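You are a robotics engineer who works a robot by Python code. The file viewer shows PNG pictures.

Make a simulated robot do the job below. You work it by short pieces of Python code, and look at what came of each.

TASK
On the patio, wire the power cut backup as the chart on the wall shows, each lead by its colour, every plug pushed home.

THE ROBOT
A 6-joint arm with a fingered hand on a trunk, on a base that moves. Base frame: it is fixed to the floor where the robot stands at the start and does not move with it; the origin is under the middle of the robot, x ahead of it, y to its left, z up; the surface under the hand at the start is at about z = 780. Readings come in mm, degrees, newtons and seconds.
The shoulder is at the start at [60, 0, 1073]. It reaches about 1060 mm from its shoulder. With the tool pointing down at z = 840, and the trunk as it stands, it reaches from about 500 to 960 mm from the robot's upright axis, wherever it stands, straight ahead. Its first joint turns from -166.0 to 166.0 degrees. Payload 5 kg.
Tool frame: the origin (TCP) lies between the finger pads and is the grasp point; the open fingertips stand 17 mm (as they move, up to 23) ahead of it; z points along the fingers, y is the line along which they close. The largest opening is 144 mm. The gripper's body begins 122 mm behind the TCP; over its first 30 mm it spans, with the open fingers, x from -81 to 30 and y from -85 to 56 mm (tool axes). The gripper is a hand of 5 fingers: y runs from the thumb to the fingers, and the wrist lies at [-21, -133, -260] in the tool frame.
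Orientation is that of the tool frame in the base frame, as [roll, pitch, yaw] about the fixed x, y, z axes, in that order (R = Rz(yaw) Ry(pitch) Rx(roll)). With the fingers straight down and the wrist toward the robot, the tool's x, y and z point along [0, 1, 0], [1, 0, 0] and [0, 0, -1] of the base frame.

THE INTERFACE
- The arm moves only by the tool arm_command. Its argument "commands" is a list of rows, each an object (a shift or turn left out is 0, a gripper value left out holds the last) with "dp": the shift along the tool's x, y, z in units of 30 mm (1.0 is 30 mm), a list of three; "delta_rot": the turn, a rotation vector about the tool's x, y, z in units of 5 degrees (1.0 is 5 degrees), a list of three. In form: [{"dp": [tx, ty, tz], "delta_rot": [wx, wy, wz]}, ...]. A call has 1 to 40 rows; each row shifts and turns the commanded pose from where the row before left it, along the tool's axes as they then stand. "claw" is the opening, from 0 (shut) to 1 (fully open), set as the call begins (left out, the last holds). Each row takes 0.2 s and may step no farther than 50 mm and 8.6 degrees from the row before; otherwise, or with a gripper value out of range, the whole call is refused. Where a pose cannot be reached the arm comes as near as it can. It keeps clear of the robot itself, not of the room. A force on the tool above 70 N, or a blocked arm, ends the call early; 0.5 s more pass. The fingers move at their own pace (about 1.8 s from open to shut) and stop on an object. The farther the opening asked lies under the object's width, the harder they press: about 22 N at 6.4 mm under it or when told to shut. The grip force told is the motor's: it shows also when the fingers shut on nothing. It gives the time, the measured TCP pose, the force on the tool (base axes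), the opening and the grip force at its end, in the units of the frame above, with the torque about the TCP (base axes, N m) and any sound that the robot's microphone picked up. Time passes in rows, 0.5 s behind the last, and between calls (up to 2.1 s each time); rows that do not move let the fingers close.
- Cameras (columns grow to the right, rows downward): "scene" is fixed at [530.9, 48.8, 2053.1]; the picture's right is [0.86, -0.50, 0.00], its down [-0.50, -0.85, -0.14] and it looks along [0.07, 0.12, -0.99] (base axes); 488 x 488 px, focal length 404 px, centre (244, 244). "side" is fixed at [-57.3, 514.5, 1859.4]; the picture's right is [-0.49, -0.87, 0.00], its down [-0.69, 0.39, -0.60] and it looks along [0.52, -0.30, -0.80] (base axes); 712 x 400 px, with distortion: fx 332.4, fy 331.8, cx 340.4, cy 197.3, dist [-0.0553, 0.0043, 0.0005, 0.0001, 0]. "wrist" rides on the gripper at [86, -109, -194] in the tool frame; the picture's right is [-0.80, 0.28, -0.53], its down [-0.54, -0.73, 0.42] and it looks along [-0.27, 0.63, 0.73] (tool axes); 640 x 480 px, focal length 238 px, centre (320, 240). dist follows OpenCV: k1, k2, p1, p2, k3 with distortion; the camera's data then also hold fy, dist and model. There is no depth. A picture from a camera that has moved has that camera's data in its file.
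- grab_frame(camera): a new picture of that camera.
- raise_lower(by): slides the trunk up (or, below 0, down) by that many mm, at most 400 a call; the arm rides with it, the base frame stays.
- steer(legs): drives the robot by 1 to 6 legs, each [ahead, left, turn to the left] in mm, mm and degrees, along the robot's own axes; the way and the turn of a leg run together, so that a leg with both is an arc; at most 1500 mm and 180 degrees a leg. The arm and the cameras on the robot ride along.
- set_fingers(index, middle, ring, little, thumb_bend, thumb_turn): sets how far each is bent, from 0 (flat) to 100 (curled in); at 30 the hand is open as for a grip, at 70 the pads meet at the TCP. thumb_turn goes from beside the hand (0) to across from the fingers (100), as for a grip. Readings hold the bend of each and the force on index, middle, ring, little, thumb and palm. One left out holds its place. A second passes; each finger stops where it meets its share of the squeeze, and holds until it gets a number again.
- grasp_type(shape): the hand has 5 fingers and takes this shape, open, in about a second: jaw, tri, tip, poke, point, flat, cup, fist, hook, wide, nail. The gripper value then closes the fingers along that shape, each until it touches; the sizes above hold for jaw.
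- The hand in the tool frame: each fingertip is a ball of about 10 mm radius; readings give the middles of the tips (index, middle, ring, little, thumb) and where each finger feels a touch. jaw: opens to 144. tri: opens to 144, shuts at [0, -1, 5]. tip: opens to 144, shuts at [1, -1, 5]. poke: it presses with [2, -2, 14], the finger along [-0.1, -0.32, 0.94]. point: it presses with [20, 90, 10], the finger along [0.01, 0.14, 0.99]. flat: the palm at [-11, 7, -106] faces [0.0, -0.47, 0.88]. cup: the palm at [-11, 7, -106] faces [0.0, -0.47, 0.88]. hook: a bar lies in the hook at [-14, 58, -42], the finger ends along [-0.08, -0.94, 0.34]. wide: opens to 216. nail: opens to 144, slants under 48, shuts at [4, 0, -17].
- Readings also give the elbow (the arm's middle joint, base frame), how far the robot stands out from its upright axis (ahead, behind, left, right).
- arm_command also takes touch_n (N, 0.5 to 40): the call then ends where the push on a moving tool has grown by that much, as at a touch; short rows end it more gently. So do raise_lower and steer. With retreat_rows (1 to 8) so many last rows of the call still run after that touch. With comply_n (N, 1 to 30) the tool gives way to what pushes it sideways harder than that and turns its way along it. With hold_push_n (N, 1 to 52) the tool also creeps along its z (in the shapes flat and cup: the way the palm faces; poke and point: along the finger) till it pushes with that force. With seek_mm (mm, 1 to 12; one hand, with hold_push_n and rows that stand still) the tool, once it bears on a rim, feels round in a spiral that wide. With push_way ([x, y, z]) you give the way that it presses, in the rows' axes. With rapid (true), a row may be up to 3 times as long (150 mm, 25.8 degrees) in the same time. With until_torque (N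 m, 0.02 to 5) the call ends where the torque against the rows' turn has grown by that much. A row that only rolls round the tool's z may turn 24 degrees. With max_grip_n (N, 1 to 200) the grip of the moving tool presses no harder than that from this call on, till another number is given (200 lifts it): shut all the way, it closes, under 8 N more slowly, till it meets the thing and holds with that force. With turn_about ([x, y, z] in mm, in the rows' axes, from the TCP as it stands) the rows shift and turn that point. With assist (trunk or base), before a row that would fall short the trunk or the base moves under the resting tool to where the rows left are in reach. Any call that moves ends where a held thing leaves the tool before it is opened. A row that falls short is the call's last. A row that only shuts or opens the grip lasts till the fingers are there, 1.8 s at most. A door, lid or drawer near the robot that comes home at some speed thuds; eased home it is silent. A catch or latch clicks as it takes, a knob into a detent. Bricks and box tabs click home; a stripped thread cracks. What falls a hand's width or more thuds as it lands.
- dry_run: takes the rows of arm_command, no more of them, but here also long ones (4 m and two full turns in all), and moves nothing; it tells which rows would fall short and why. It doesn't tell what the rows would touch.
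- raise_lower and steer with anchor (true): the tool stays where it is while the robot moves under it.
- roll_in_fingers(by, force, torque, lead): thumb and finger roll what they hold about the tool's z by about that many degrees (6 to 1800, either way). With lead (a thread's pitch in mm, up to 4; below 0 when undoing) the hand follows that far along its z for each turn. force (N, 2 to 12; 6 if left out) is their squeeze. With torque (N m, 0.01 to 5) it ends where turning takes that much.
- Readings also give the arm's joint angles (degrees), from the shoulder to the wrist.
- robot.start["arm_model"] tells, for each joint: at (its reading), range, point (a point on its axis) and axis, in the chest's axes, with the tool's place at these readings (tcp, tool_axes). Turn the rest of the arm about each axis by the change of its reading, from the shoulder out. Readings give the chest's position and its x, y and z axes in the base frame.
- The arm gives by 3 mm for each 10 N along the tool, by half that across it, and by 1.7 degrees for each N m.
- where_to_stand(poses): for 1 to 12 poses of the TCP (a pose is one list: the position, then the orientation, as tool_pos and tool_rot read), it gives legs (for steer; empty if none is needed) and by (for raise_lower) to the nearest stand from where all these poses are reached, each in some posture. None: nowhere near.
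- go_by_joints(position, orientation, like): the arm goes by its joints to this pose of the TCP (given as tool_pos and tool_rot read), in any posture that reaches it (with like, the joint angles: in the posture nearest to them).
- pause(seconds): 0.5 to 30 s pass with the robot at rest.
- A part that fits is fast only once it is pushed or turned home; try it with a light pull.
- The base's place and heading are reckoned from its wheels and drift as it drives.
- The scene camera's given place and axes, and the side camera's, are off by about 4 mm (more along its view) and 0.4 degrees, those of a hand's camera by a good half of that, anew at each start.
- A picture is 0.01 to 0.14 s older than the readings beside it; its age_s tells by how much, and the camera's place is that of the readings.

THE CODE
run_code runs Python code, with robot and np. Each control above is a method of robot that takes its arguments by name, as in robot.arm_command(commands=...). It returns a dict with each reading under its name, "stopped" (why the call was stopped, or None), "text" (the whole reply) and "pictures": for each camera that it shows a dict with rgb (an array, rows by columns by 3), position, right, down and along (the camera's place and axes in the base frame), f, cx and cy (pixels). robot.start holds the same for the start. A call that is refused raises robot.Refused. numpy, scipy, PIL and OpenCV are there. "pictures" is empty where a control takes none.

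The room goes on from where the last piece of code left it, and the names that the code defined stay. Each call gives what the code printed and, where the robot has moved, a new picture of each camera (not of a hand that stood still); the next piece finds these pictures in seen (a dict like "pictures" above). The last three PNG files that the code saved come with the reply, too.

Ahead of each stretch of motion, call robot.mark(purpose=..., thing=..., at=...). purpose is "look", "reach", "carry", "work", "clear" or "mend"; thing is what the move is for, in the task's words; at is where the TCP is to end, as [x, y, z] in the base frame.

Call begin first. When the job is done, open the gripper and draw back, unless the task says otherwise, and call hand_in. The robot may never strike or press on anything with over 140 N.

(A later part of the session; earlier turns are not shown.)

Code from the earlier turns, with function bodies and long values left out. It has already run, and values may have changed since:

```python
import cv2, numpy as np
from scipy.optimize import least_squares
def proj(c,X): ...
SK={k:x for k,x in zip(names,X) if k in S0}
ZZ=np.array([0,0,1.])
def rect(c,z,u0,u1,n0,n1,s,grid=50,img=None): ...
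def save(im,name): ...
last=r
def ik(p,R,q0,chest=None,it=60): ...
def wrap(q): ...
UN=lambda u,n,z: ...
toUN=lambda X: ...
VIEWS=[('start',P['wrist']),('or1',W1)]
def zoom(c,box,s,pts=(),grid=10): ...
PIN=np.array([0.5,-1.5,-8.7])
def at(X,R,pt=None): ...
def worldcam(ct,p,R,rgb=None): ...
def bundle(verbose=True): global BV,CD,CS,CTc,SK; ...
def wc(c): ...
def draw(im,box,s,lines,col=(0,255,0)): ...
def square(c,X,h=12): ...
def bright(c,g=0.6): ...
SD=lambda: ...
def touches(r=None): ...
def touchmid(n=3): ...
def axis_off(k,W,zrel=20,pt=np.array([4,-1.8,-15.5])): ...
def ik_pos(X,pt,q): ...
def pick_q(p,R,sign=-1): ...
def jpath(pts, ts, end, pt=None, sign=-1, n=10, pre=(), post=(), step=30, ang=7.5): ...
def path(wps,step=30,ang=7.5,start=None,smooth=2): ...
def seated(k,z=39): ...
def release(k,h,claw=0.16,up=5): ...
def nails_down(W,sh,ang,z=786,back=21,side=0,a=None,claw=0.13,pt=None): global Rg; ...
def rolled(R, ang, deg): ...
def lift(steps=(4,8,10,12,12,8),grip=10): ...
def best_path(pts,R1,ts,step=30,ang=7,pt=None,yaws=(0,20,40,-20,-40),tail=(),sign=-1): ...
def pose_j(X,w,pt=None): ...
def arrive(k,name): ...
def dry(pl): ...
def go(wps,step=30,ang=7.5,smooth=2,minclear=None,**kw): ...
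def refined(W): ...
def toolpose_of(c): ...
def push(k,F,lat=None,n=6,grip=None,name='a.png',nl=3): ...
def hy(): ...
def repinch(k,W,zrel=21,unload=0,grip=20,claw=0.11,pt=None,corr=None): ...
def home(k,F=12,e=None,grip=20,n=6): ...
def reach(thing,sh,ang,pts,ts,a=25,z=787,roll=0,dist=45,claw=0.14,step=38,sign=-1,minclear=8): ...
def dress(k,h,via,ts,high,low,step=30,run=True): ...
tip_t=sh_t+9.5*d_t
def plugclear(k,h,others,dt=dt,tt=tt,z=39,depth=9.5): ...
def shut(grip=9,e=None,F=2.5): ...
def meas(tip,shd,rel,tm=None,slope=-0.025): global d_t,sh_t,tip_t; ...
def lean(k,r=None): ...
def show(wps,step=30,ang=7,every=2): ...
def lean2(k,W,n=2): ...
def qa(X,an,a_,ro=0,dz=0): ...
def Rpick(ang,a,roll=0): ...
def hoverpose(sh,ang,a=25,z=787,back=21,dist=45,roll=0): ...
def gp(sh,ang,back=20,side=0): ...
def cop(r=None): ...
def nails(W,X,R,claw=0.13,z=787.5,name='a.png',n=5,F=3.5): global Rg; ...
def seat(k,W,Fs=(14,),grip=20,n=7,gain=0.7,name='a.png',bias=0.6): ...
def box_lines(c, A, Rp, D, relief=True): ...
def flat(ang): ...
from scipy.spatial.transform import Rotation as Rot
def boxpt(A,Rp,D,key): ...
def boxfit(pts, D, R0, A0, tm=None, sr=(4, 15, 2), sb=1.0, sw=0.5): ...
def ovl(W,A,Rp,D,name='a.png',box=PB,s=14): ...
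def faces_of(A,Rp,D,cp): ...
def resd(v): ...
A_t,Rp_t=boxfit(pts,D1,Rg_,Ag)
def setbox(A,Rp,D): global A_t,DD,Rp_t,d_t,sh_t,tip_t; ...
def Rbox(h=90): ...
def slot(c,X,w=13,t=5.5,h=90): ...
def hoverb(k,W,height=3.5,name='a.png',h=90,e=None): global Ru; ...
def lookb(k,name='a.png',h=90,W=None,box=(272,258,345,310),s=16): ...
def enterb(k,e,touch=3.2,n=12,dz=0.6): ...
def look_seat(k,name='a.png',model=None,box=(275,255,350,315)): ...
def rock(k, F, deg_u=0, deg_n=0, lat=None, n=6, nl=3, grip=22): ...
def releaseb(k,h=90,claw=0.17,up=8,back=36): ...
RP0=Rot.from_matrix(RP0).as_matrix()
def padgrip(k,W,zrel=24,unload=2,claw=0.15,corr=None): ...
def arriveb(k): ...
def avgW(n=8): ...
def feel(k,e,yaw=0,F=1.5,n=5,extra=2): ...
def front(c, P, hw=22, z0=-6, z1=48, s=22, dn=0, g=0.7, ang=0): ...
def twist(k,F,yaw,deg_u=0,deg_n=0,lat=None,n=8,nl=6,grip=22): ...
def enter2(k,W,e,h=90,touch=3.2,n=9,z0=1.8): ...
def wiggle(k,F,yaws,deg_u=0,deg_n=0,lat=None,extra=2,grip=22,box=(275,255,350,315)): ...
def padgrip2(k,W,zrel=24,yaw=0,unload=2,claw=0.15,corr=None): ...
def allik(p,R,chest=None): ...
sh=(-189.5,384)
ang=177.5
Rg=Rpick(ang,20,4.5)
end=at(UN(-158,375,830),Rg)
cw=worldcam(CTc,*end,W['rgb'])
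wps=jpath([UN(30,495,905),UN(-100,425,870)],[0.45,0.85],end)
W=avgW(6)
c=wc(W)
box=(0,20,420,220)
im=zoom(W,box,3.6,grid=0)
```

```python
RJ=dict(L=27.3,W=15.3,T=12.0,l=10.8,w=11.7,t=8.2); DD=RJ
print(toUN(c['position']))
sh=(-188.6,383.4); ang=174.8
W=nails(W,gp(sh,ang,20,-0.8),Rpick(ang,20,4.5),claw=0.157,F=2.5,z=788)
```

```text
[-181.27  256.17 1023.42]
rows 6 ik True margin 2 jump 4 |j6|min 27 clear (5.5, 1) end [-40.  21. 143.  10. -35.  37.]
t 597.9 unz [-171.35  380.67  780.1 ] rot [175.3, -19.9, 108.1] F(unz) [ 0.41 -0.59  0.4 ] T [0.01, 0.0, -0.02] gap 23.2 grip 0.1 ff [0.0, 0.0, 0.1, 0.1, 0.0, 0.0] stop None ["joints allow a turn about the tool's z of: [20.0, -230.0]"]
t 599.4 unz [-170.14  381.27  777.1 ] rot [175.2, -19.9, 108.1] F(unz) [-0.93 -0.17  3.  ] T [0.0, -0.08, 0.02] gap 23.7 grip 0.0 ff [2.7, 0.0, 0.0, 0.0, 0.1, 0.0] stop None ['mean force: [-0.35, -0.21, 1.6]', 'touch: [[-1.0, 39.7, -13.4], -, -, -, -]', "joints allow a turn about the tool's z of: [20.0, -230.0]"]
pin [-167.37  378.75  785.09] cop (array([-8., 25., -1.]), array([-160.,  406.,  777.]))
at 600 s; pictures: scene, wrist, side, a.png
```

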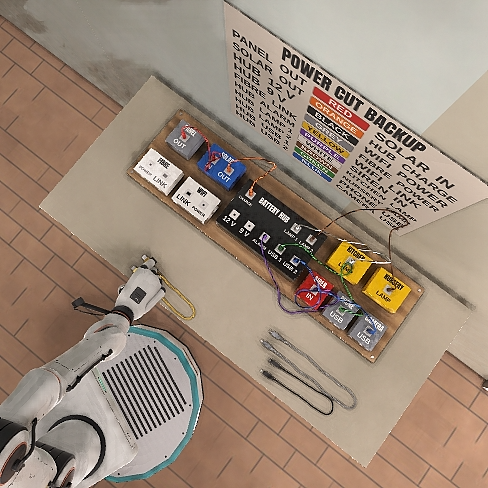

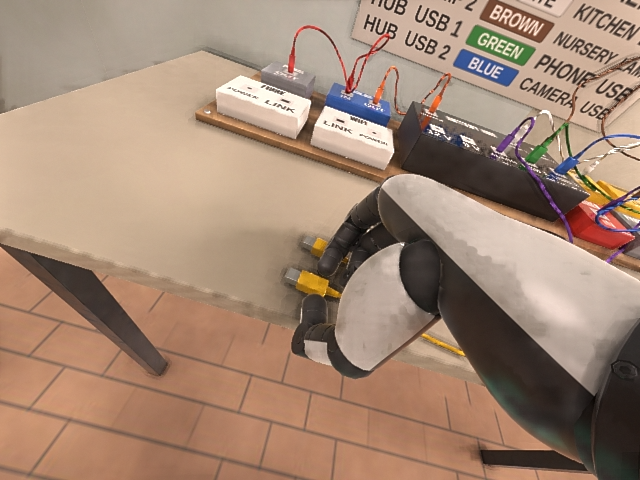

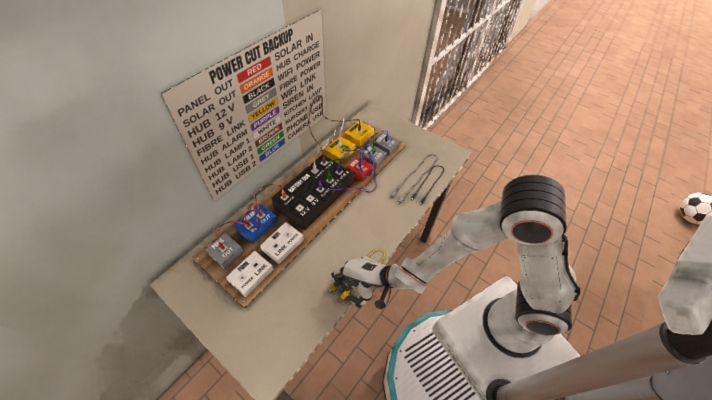

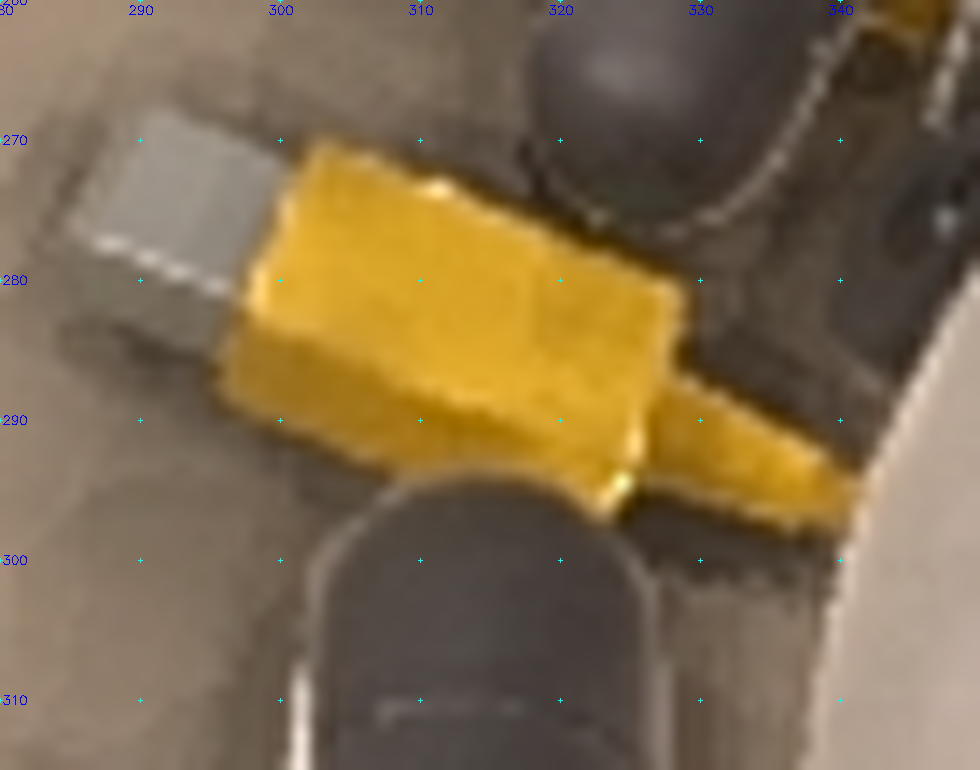

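```python
W=shut(10,UN(0,1.0,0),2.0)
t=touches()
if t and t[0] and t[4] and last['finger_gap']>6:
    robot.mark(purpose='carry',thing='yellow plug to WIFI LINK',at=(SK['WLINK']+55*ZZ).round().tolist())
    W=lift(grip=12)
    Wa=avgW(8); save(zoom(bright(Wa,.85),(278,260,348,308),20),'a.png')
```

```text
t 601.9 unz [-169.5   382.09  778.6 ] rot [175.3, -19.9, 108.1] F(unz) [-0.3   0.33 -0.2 ] T [-0.01, -0.03, -0.01] gap 10.5 grip 5.4 ff [7.3, 0.1, 0.1, 0.1, 6.9, 0.0] stop None ['mean force: [0.04, -0.13, 1.92]', 'touch: [[3.2, 6.4, -11.7], -, -, -, [1.6, -9.2, -11.8]]', "joints allow a turn about the tool's z of: [20.0, -230.0]"]
pin [-167.2   379.73  786.81]
t 603.6 unz [-170.16  380.95  832.3 ] rot [175.3, -19.8, 108.1] F(unz) [ 0.17 -0.39  0.1 ] T [0.01, 0.0, -0.02] gap 8.6 grip 5.4 ff [3.9, 0.1, 0.0, 0.0, 3.7, 0.0] stop None ['touch: [[-1.3, 7.7, -7.7], -, -, -, [-1.7, -9.7, -6.3]]', "joints allow a turn about the tool's z of: [0.0, -240.0]"]
at 604 s; pictures: scene, wrist, side, b.png, a.png
```

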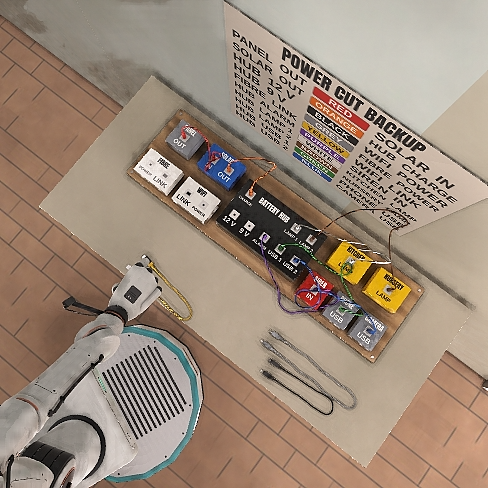

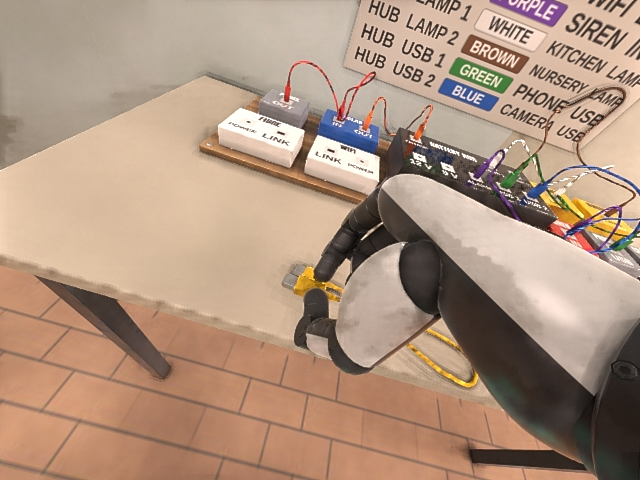

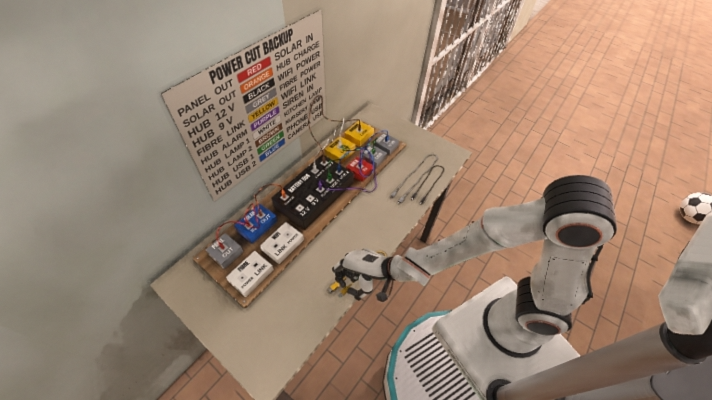

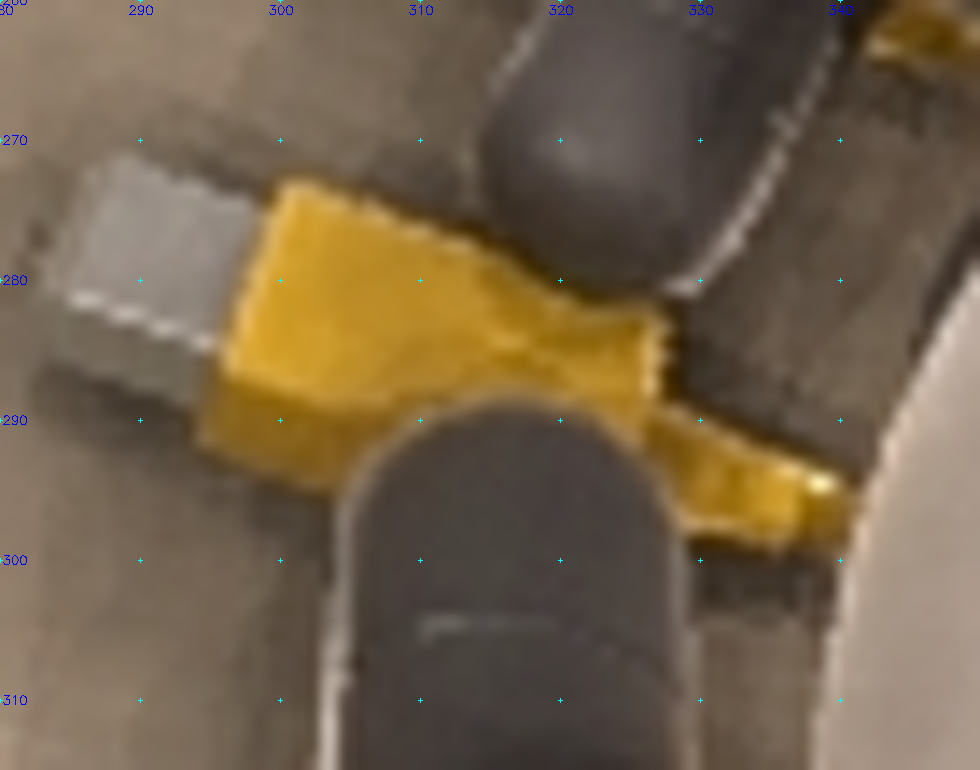

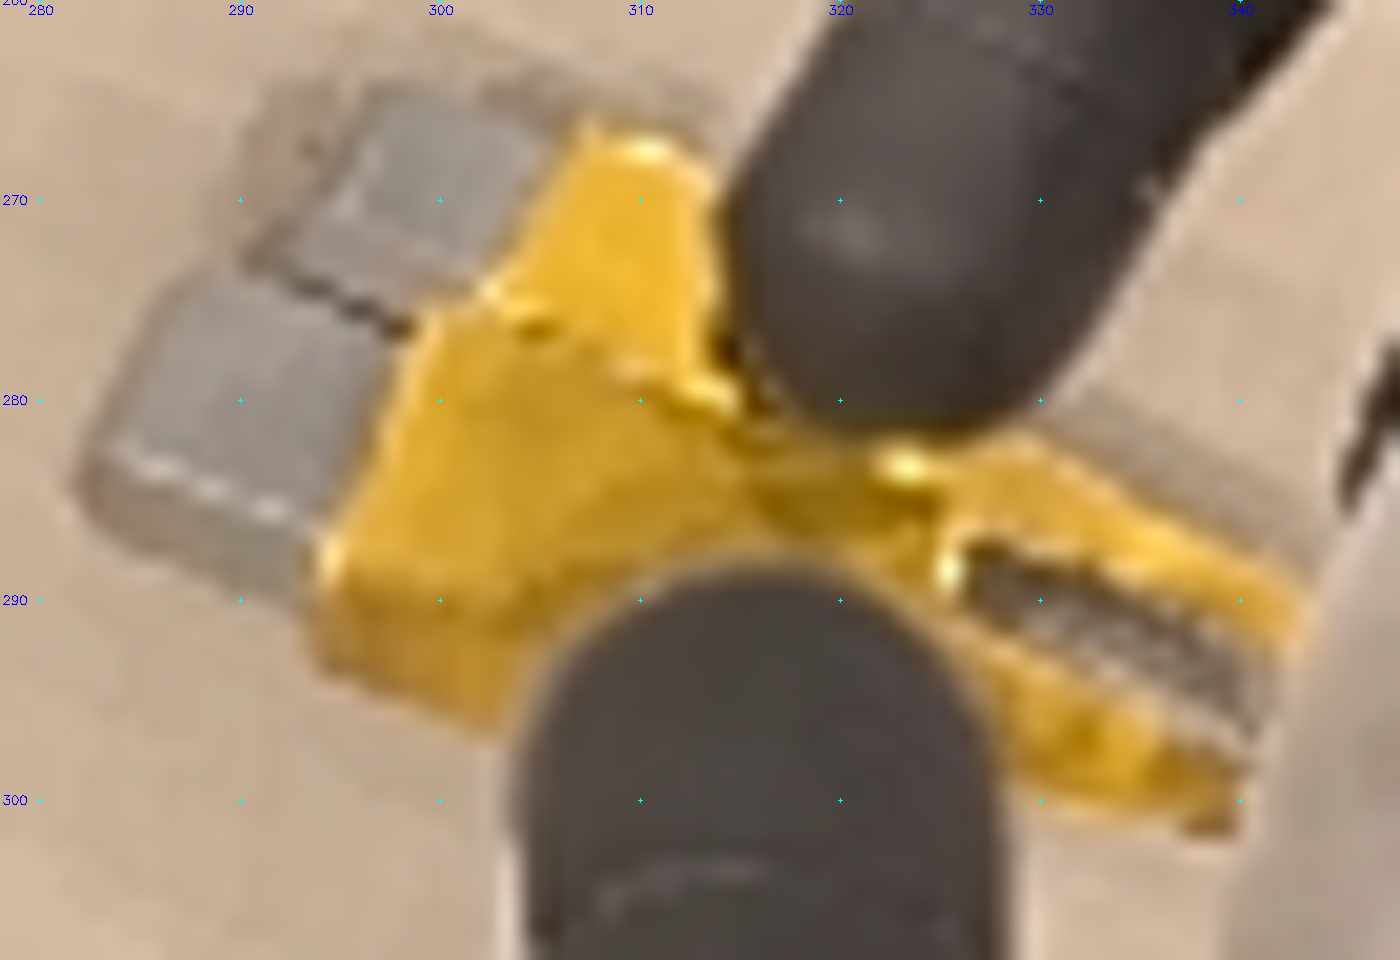

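```python
k='WLINK'
pts=[(('tip',-1,1),(287.2,272.8)),(('tip',1,1),(282.8,282.4)),(('tip',1,-1),(281.6,286.2)),(('front',-1,1),(299.3,274.8)),(('front',1,1),(293.9,288.2)),(('front',1,-1),(293.1,293.3)),(('rear',-1,1),(326.0,284.2))]
setbox(*boxfit(pts,RJ,RP0,A_t,tm=touchmid(1),sr=(5,5,2),sb=2.0),RJ); ovl(Wa,A_t,Rp_t,RJ,box=(278,260,348,308),s=20)
Ri=Rbox(90); z=toUN(Ri[:,2]); print('fingers',np.degrees(np.arctan2(z[1],z[0])),np.degrees(np.arcsin(z[2])))
endp=at(SK[k]+35*ZZ,Ri,tip_t)
wps=jpath([UN(-168,420,880),UN(-175,530,915),UN(-192,640,912)],[0.12,0.55,0.92],endp)
show(wps,26,6.5,1)
```

```text
A [20.33 -1.67  2.92] d [ 0.93 -0.01  0.35] pitch 20.8 w [-0.01 -1.    0.  ] drot [-3.36 -2.16  0.67] sig [0.39 0.53 1.   1.97 1.63 0.94] grip in plug [-23.94  -0.4    1.52] 
res [ 1.26 -0.32  0.97  1.5   1.94  1.4  -0.37 -1.66 -0.57 -0.84 -2.62 -0.36 -0.4  -0.27 -0.81  0.76 -0.67 -0.43  0.33]
fingers 89.87482734772779 -20.79109217814028
[-168.  379.  841.] plug [-1.    0.08 -0.02] fingers 163 -70 [-40.  10. 145.   7. -24.  34.] (58.0, 1)
[-168.  383.  845.] plug [-1.    0.06 -0.03] fingers 160 -70 [-39.  10. 144.   7. -24.  33.] (62.4, 1)
[-168.  397.  858.] plug [-1.    0.01 -0.06] fingers 152 -71 [-39.   9. 144.   6. -25.  30.] (74.5, 1)
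[-168.  412.  872.] plug [-0.99 -0.05 -0.11] fingers 143 -71 [-38.   9. 142.   4. -27.  26.] (85.2, 5)
[-169.  427.  882.] plug [-0.98 -0.11 -0.18] fingers 132 -71 [-38.   9. 141.   2. -28.  23.] (92.6, 5)
[-169.  441.  887.] plug [-0.96 -0.16 -0.25] fingers 122 -71 [-38.  10. 139.   0. -30.  19.] (95.6, 5)
[-170.  455.  891.] plug [-0.92 -0.21 -0.32] fingers 113 -69 [-37.  11. 138.  -2. -31.  15.] (98.3, 5)
[-171.  467.  895.] plug [-0.89 -0.25 -0.39] fingers 105 -68 [-37.  12. 136.  -3. -33.  11.] (100.9, 5)
[-172.  481.  899.] plug [-0.84 -0.29 -0.46] fingers 99 -65 [-37.  14. 135.  -5. -34.   8.] (104.1, 5)
[-173.  494.  904.] plug [-0.79 -0.31 -0.54] fingers 94 -62 [-36.  15. 133.  -7. -36.   4.] (107.6, 5)
[-174.  508.  908.] plug [-0.72 -0.33 -0.61] fingers 90 -59 [-36.  16. 132.  -9. -37.  -0.] (111.5, 5)
[-174.  520.  912.] plug [-0.67 -0.33 -0.67] fingers 88 -56 [-35.  17. 130. -10. -39.  -4.] (115.0, 5)
[-176.  535.  914.] plug [-0.6  -0.33 -0.73] fingers 86 -52 [-35.  19. 128. -12. -40.  -8.] (117.6, 5)
[-178.  551.  914.] plug [-0.52 -0.32 -0.79] fingers 85 -49 [-35.  21. 126. -14. -42. -12.] (109.4, 0)
[-181.  568.  914.] plug [-0.44 -0.3  -0.85] fingers 85 -45 [-34.  23. 123. -16. -43. -16.] (98.9, 1)
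[-183.  582.  914.] plug [-0.37 -0.27 -0.89] fingers 85 -41 [-34.  25. 121. -18. -45. -20.] (90.0, 1)
[-186.  599.  913.] plug [-0.29 -0.23 -0.93] fingers 85 -37 [-33.  28. 119. -20. -46. -24.] (81.7, 1)
[-188.  615.  913.] plug [-0.22 -0.18 -0.96] fingers 86 -33 [-33.  30. 116. -22. -48. -28.] (76.1, 1)
[-191.  632.  912.] plug [-0.14 -0.13 -0.98] fingers 87 -29 [-32.  33. 113. -24. -50. -32.] (73.1, 1)
[-194.  648.  907.] plug [-0.07 -0.07 -0.99] fingers 88 -25 [-32.  36. 110. -25. -51. -35.] (68.3, 1)
[-197.  665.  899.] plug [-0.02 -0.02 -1.  ] fingers 89 -22 [-31.  39. 106. -27. -52. -38.] (60.6, 1)
[-198.  671.  896.] plug [ 0.  0. -1.] fingers 90 -21 [-31.  40. 105. -27. -53. -40.] (57.5, 1)
rows 21 ik True margin 2 jump 4 |j6|min 24 clear (57.5, 1) end [-31.  40. 105. -27. -53. -40.]
at 604 s; pictures: a.png
```

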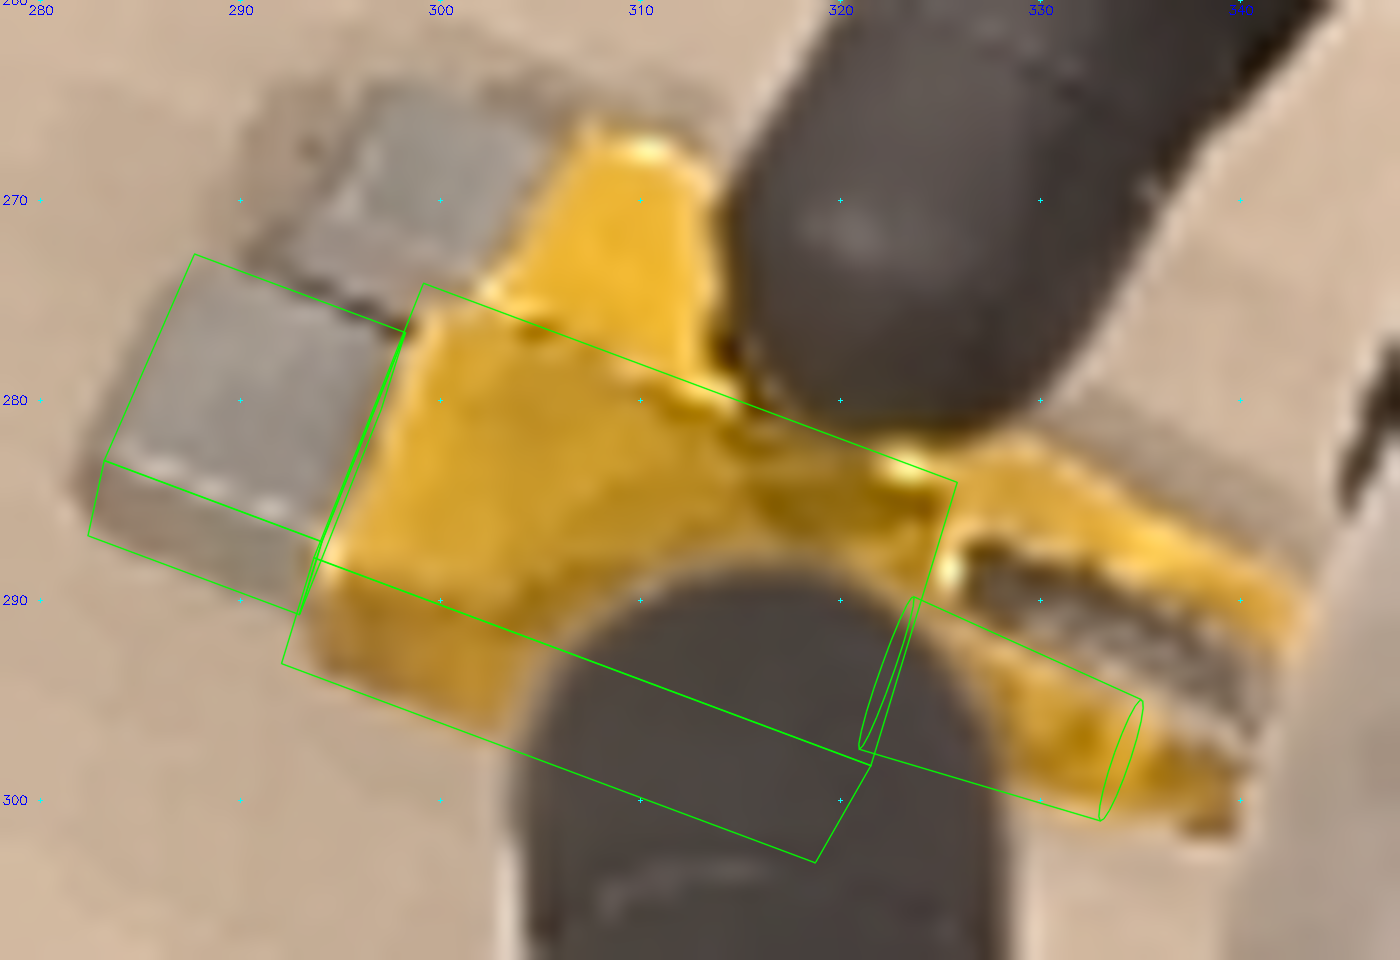

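```python
robot.mark(purpose='carry',thing='yellow plug to WIFI LINK',at=endp[0].round().tolist())
r=go(wps,step=26,ang=6.5,minclear=15,claw=0.0,max_grip_n=12)
W=arriveb(k); Wa=avgW(8); save(zoom(bright(Wa,.8),(278,260,348,308),20),'a.png')
```

```text
rows 21 ik True margin 2 jump 4 |j6|min 24 clear (57.5, 1) end [-31.  40. 105. -27. -53. -40.]
t 608.8 unz [-198.2   678.43  893.3 ] rot [177.2, 69.1, -161.6] F(unz) [0.45 0.04 0.4 ] T [0.02, -0.03, -0.01] gap 7.7 grip 5.5 ff [5.3, 0.0, 0.1, 0.0, 5.2, 0.0] stop None ['touch: [[-1.2, 6.9, -7.3], -, -, -, [-2.4, -9.0, -7.1]]', "joints allow a turn about the tool's z of: [270.0, -40.0]"]
at 609 s; pictures: scene, wrist, side, c.png, b.png, a.png
```

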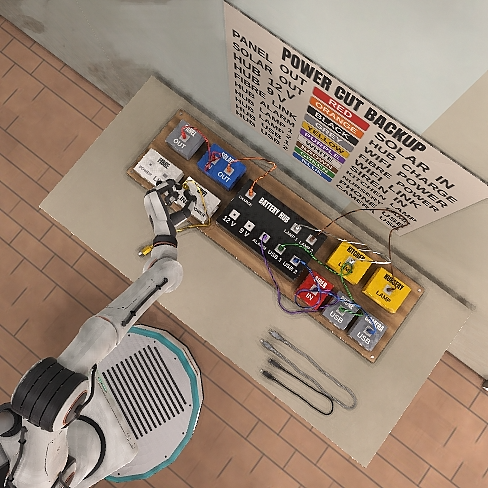

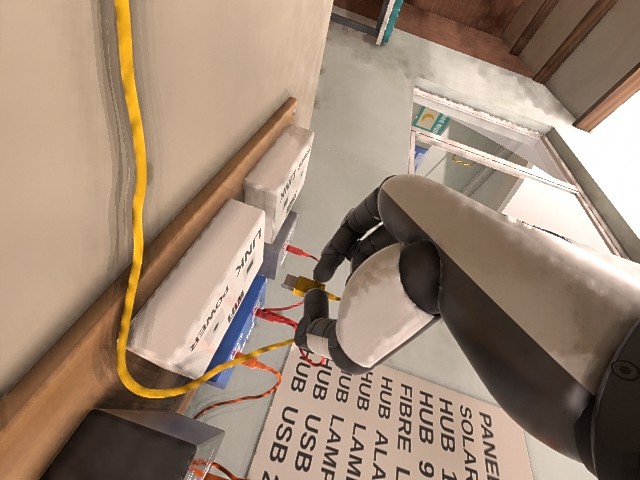

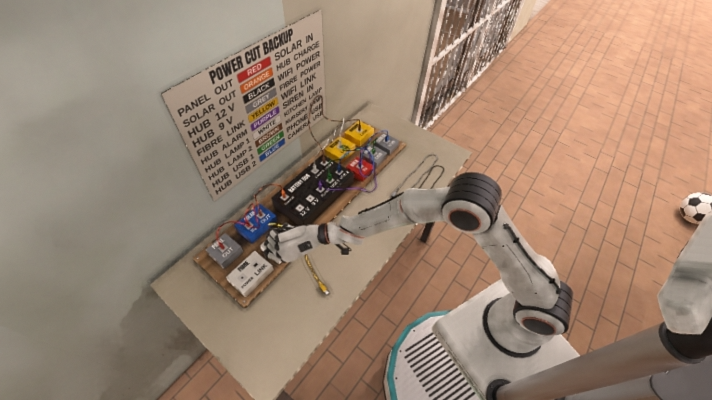

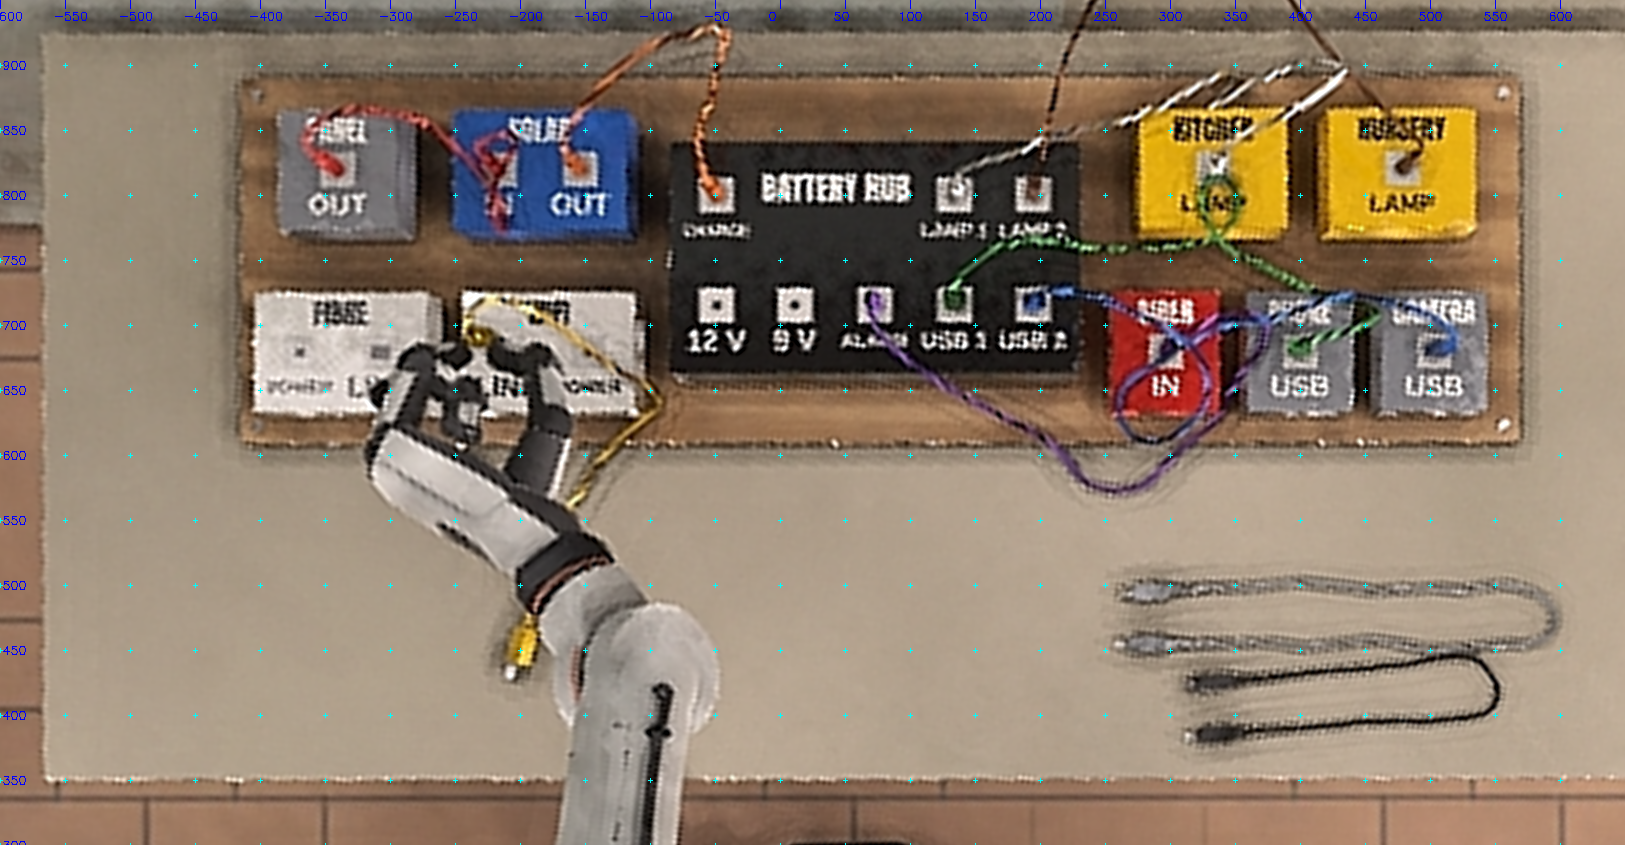

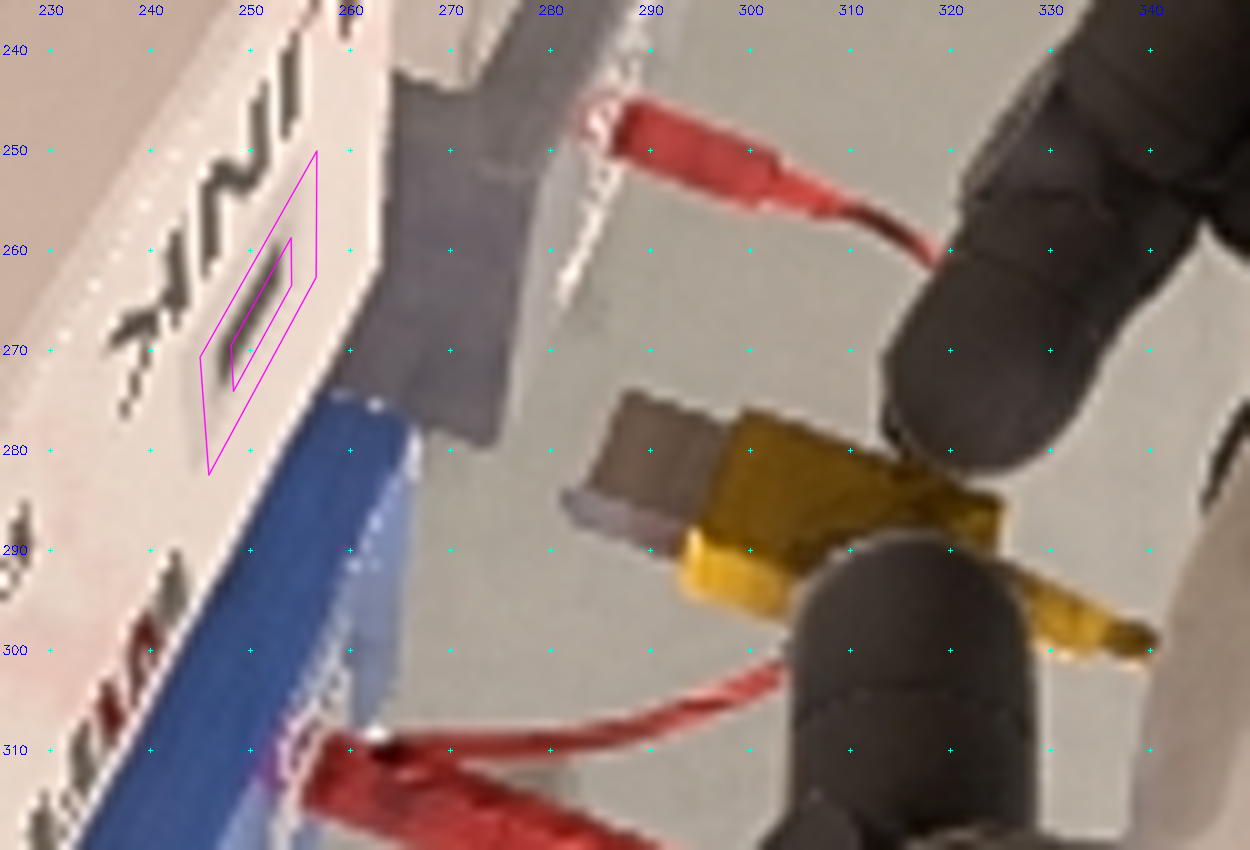

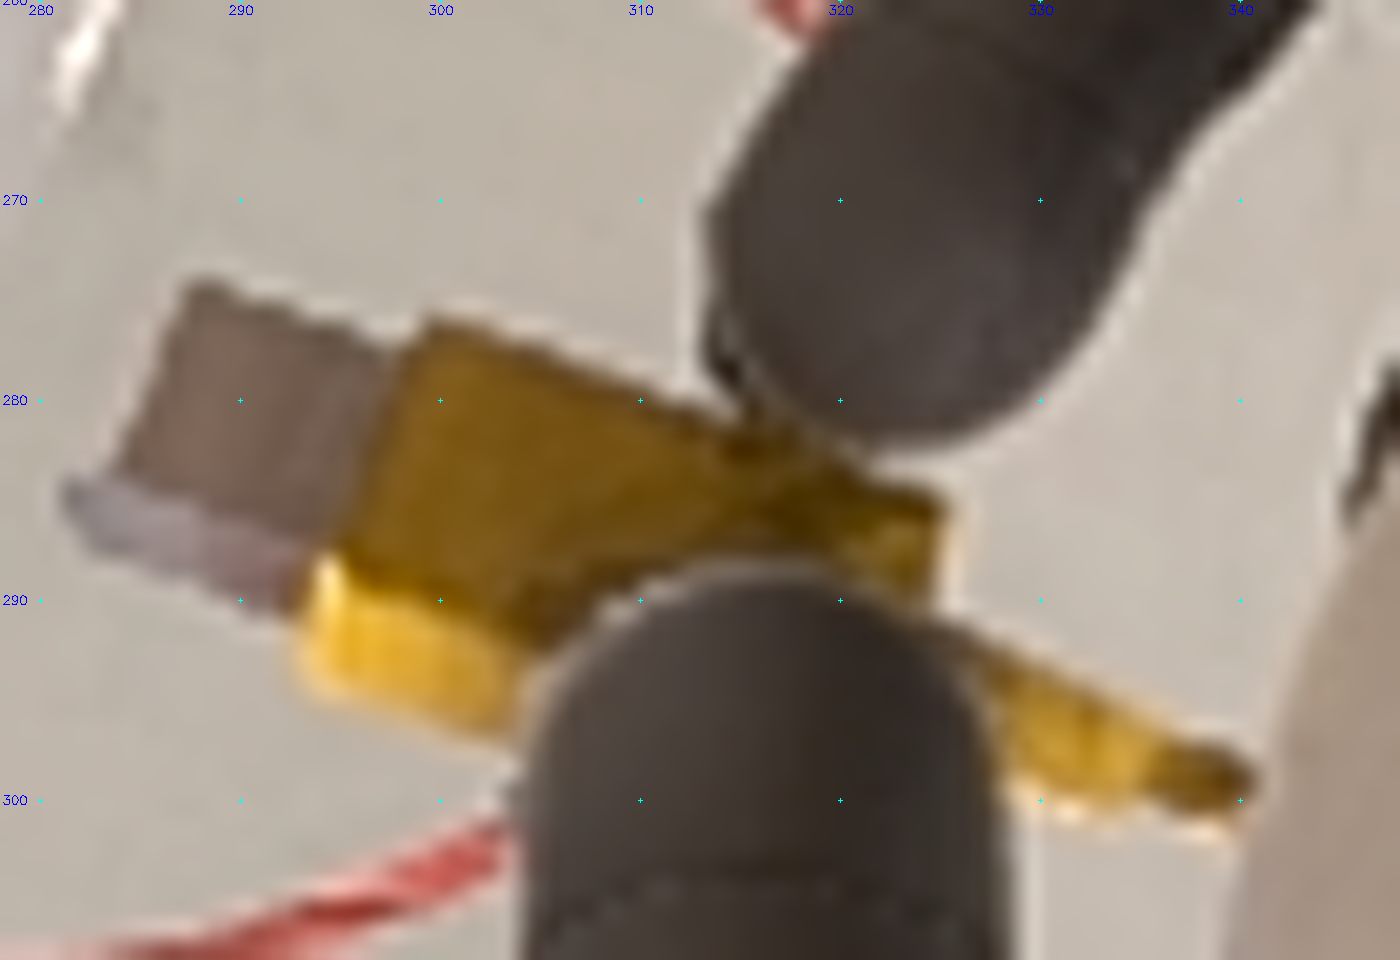

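```python
print([n for n,_ in VIEWS[-8:]])
V1=[v for n,v in VIEWS if n=='yellow1'][-1]; V0=[v for n,v in VIEWS if n=='blue lead, free plug'][-1]
def patches(V,ks,z=827,hw=22,s=9):
    c=wc(V); ims=[]
    for kk in ks:
        a=toUN(SK[kk]); im=rect(c,a[2],a[0]-hw,a[0]+hw,a[1]-hw,a[1]+hw,s,grid=0).copy()
        g=im.astype(float); lo,hi=np.percentile(g,2),np.percentile(g,99.5); im=(np.clip((g-lo)/(hi-lo),0,1)**2*255).astype(np.uint8)
        m=hw*s; cv2.drawMarker(im,(m,m),(0,255,0),0,14,1); cv2.rectangle(im,(m-13*s,m-13*s),(m+13*s,m+13*s),(255,0,255),1); ims.append(im)
    return np.hstack(ims)
ks=('FPOW','FLINK','WLINK','WPOW')
save(np.vstack([patches(V0,ks),patches(V1,ks),patches(Wa,ks)]),'a.png')
```

```text
['blue lead, first plug', 'CAMERA', 'blue1', 'CAMERA', 'blue lead, free plug', 'USB2', 'yellow1', 'WLINK']
at 609 s; pictures: a.png
```

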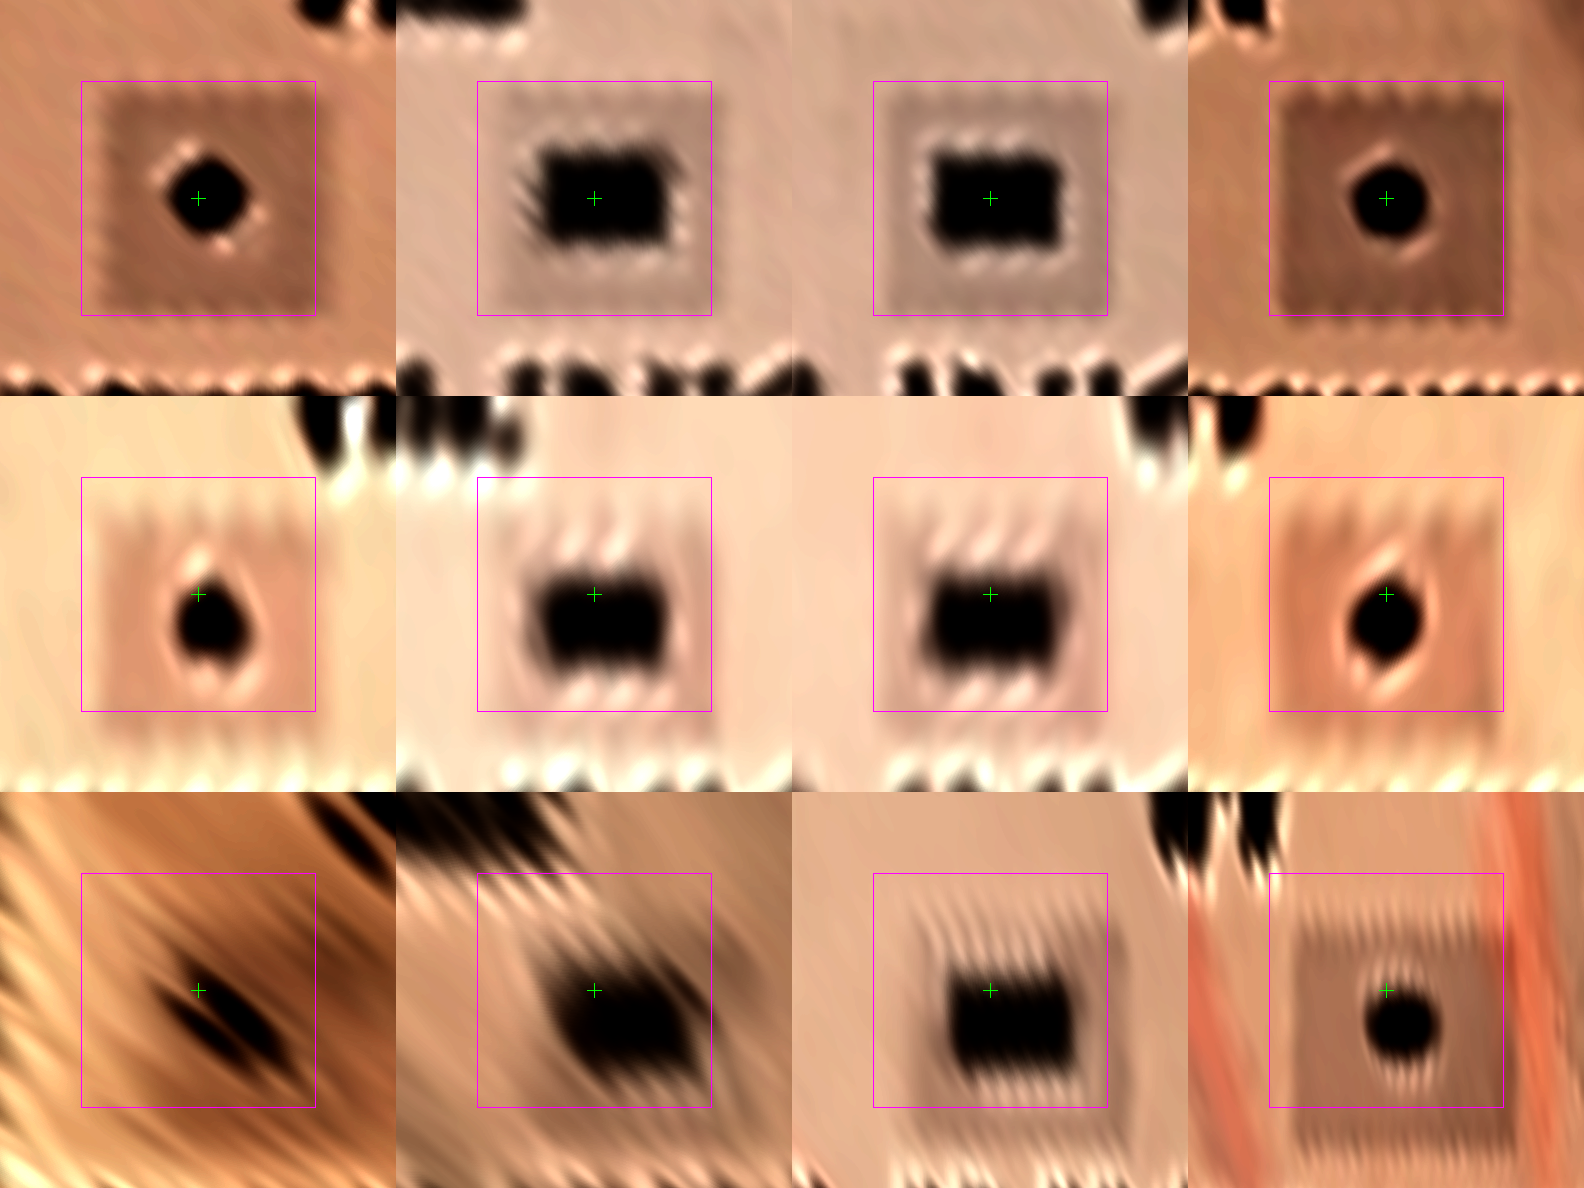

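```python
def blob(V,kk,hw=11,s=6,off=(0,0)):
    c=wc(V); a=toUN(SK[kk])+[off[0],off[1],0]; uv=proj(c,SK[kk]); d=SK[kk]-c['position']
    if d@c['along']<50 or not(8<uv[0]<632 and 8<uv[1]<472) or -d[2]/np.linalg.norm(d)<0.17: return None
    g=rect(c,a[2],a[0]-hw,a[0]+hw,a[1]-hw,a[1]+hw,s,grid=0).astype(float).mean(2)
    bg=np.percentile(g,75); lo=np.percentile(g,2)
    if bg<120 or bg-lo<45: return None
    w=np.clip((bg-g)/(bg-lo)-0.3,0,0.4); 
    ys,xs=np.mgrid[:g.shape[0],:g.shape[1]]; area=(w>0.2).sum()/s/s; exp=105 if 'LINK' in kk else 36
    edge=max(w[0].mean(),w[-1].mean(),w[:,0].mean(),w[:,-1].mean())
    if not 0.55*exp<area<2.0*exp or edge>0.03: return None
    X=UN(a[0]-hw+((w*xs).sum()/w.sum()+.5)/s,a[1]+hw-((w*ys).sum()/w.sum()+.5)/s,a[2]); return proj(c,X),toUN(X-SK[kk])[:2].round(1),round(area)
LK=('FPOW','FLINK','WLINK','WPOW','12V','9V')
VV=[]
for n_,V in VIEWS[:-1]+[('now',Wa)]:
    post=V.get('r',{}).get('t',0)>591
    o={kk:blob(V,kk,off=(1,-2.5) if post else (0,0)) for kk in LK}; o={a:b for a,b in o.items() if b is not None}
    if len(o)>=3: VV.append((n_,V,o,post)); print(n_,toUN(wc(V)['position']).round(),{a:(b[1].tolist(),b[2]) for a,b in o.items()})
```

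```text
red1 [-138.  433. 1038.] {'FPOW': ([0.4, -0.7], 31), 'FLINK': ([0.2, -0.5], 112), 'WLINK': ([-0.1, -0.5], 112)}
solin [  30.  287. 1286.] {'FPOW': ([-1.7, 1.6], 32), 'FLINK': ([-1.2, 1.7], 108), 'WLINK': ([-0.9, 1.1], 110), 'WPOW': ([-0.8, 1.0], 31), '12V': ([-0.4, 0.9], 31), '9V': ([-0.3, 0.8], 32)}
brown lead second plug [  56.  402. 1022.] {'FPOW': ([2.6, -0.3], 40), 'FLINK': ([2.4, -0.2], 98), 'WPOW': ([0.9, -0.4], 33)}
blue lead, free plug [  28.  402. 1028.] {'FPOW': ([1.2, 0.1], 34), 'FLINK': ([1.1, 0.0], 109), 'WLINK': ([0.7, -0.3], 110), 'WPOW': ([0.5, -0.4], 32)}
yellow1 [-181.  256. 1023.] {'FPOW': ([1.5, -3.3], 37), 'FLINK': ([1.0, -3.1], 97), 'WLINK': ([0.4, -3.2], 99), 'WPOW': ([0.1, -3.1], 35)}
now [-94. 465. 880.] {'FLINK': ([3.7, -3.6], 116), 'WLINK': ([2.4, -3.8], 108), 'WPOW': ([1.8, -4.0], 35)}
at 609 s; pictures: none, as the robot has not moved
```

```python
def bund(VV):
    ks=list(LK); nv=len(VV)
    def un(v):
        S={kk:SK0[kk]+UN(*v[3*i:3*i+3]) for i,kk in enumerate(ks)}; g=v[18:21]; return S,g,v[21:].reshape(nv,6)
    def topost(X,g): c0=UN(-150,673,0); return c0+Rot.from_rotvec(np.radians(g[2])*ZZ).apply(X-c0)+UN(g[0],g[1],0)
    def res(v):
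        S,g,E=un(v); r=[]
        for (n_,V,o,post),e in zip(VV,E):
            p,R=toolpose_of(V); c=worldcam(CTc,p+e[:3],Rot.from_rotvec(np.radians(e[3:])).as_matrix()@R,V['rgb'])
            for kk,b in o.items(): r+=list((proj(c,topost(S[kk],g) if post else S[kk])-b[0])/0.15)
            r+=list(e[:3]/0.7)+list(e[3:]/0.15)
        d=v[:18].reshape(6,3); r+=list(d.ravel()/1.0)+list(g/[3,3,0.3])
        r+=list((d[1:4,1:]-d[:3,1:]).ravel()/0.15)+list((d[5,1:]-d[4,1:])/0.1)
        return np.array(r)
    o=least_squares(res,np.zeros(21+6*nv)); S,g,E=un(o.x); C=np.linalg.inv(o.jac.T@o.jac)
    print('frame',g,np.sqrt(np.diag(C))[18:21],'rms',np.sqrt(np.mean(o.fun**2))); print('sockets',o.x[:18].reshape(6,3)); print('last views',[np.r_[toUN(e[:3]),e[3:]].round(2) for e in E[-2:]])
    return {kk:topost(S[kk],g) for kk in ks},E
SK0={a:b.copy() for a,b in SK.items()}
Sn,E=bund(VV)
for kk in LK: print(kk,toUN(Sn[kk]),toUN(Sn[kk]-SK0[kk]))
pts=[(('tip',-1,1),(287.5,273.6)),(('tip',1,1),(283.2,283.6)),(('tip',1,-1),(282.0,287.3)),(('front',-1,1),(299.4,275.4)),(('front',1,1),(294.2,288.9)),(('front',1,-1),(293.0,294.1)),(('rear',-1,1),(325.7,284.8))]
setbox(*boxfit(pts,RJ,RP0,A_t,tm=touchmid(2),sr=(5,5,2),sb=2.0),RJ); ovl(Wa,A_t,Rp_t,RJ,box=(278,260,348,308),s=20)
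```

```text
frame [ 0.98 -1.3  -0.04] [0.66 0.92 0.21] rms 0.27183433993995937
sockets [[ 0.05  0.14 -0.26]
 [ 0.12  0.16 -0.26]
 [-0.1   0.09 -0.3 ]
 [-0.08  0.07 -0.32]
 [ 0.2  -0.06 -0.08]
 [ 0.22 -0.06 -0.08]]
last views [array([ 0.3 , -0.12,  0.29,  0.06, -0.05, -0.05]), array([-0.35,  0.19,  0.33,  0.01, -0.01, -0.01])]
FPOW [-351.78  673.12  827.27] [ 1.04 -1.01 -0.26]
FLINK [-291.98  672.95  827.24] [ 1.1  -1.04 -0.26]
WLINK [-197.47  673.19  826.87] [ 0.88 -1.17 -0.3 ]
WPOW [-137.52  673.12  826.9 ] [ 0.9  -1.24 -0.32]
12V [-37.38 703.03 856.94] [ 1.21 -1.45 -0.08]
9V [ 19.61 702.9  856.95] [ 1.23 -1.48 -0.08]
A [19.57 -1.87  3.83] d [ 0.94 -0.02  0.35] pitch 20.7 w [-0.02 -1.   -0.01] drot [-2.66 -2.22  1.17] sig [0.39 0.53 0.99 1.98 1.64 0.94] grip in plug [-23.73  -0.36   2.72] 
res [ 0.76 -0.02  0.56  0.71  1.4   0.98 -0.41 -1.09 -0.65 -0.66 -1.88 -0.23  0.43 -0.25 -0.71  1.36 -0.53 -0.44  0.58]
at 609 s; pictures: a.png
```

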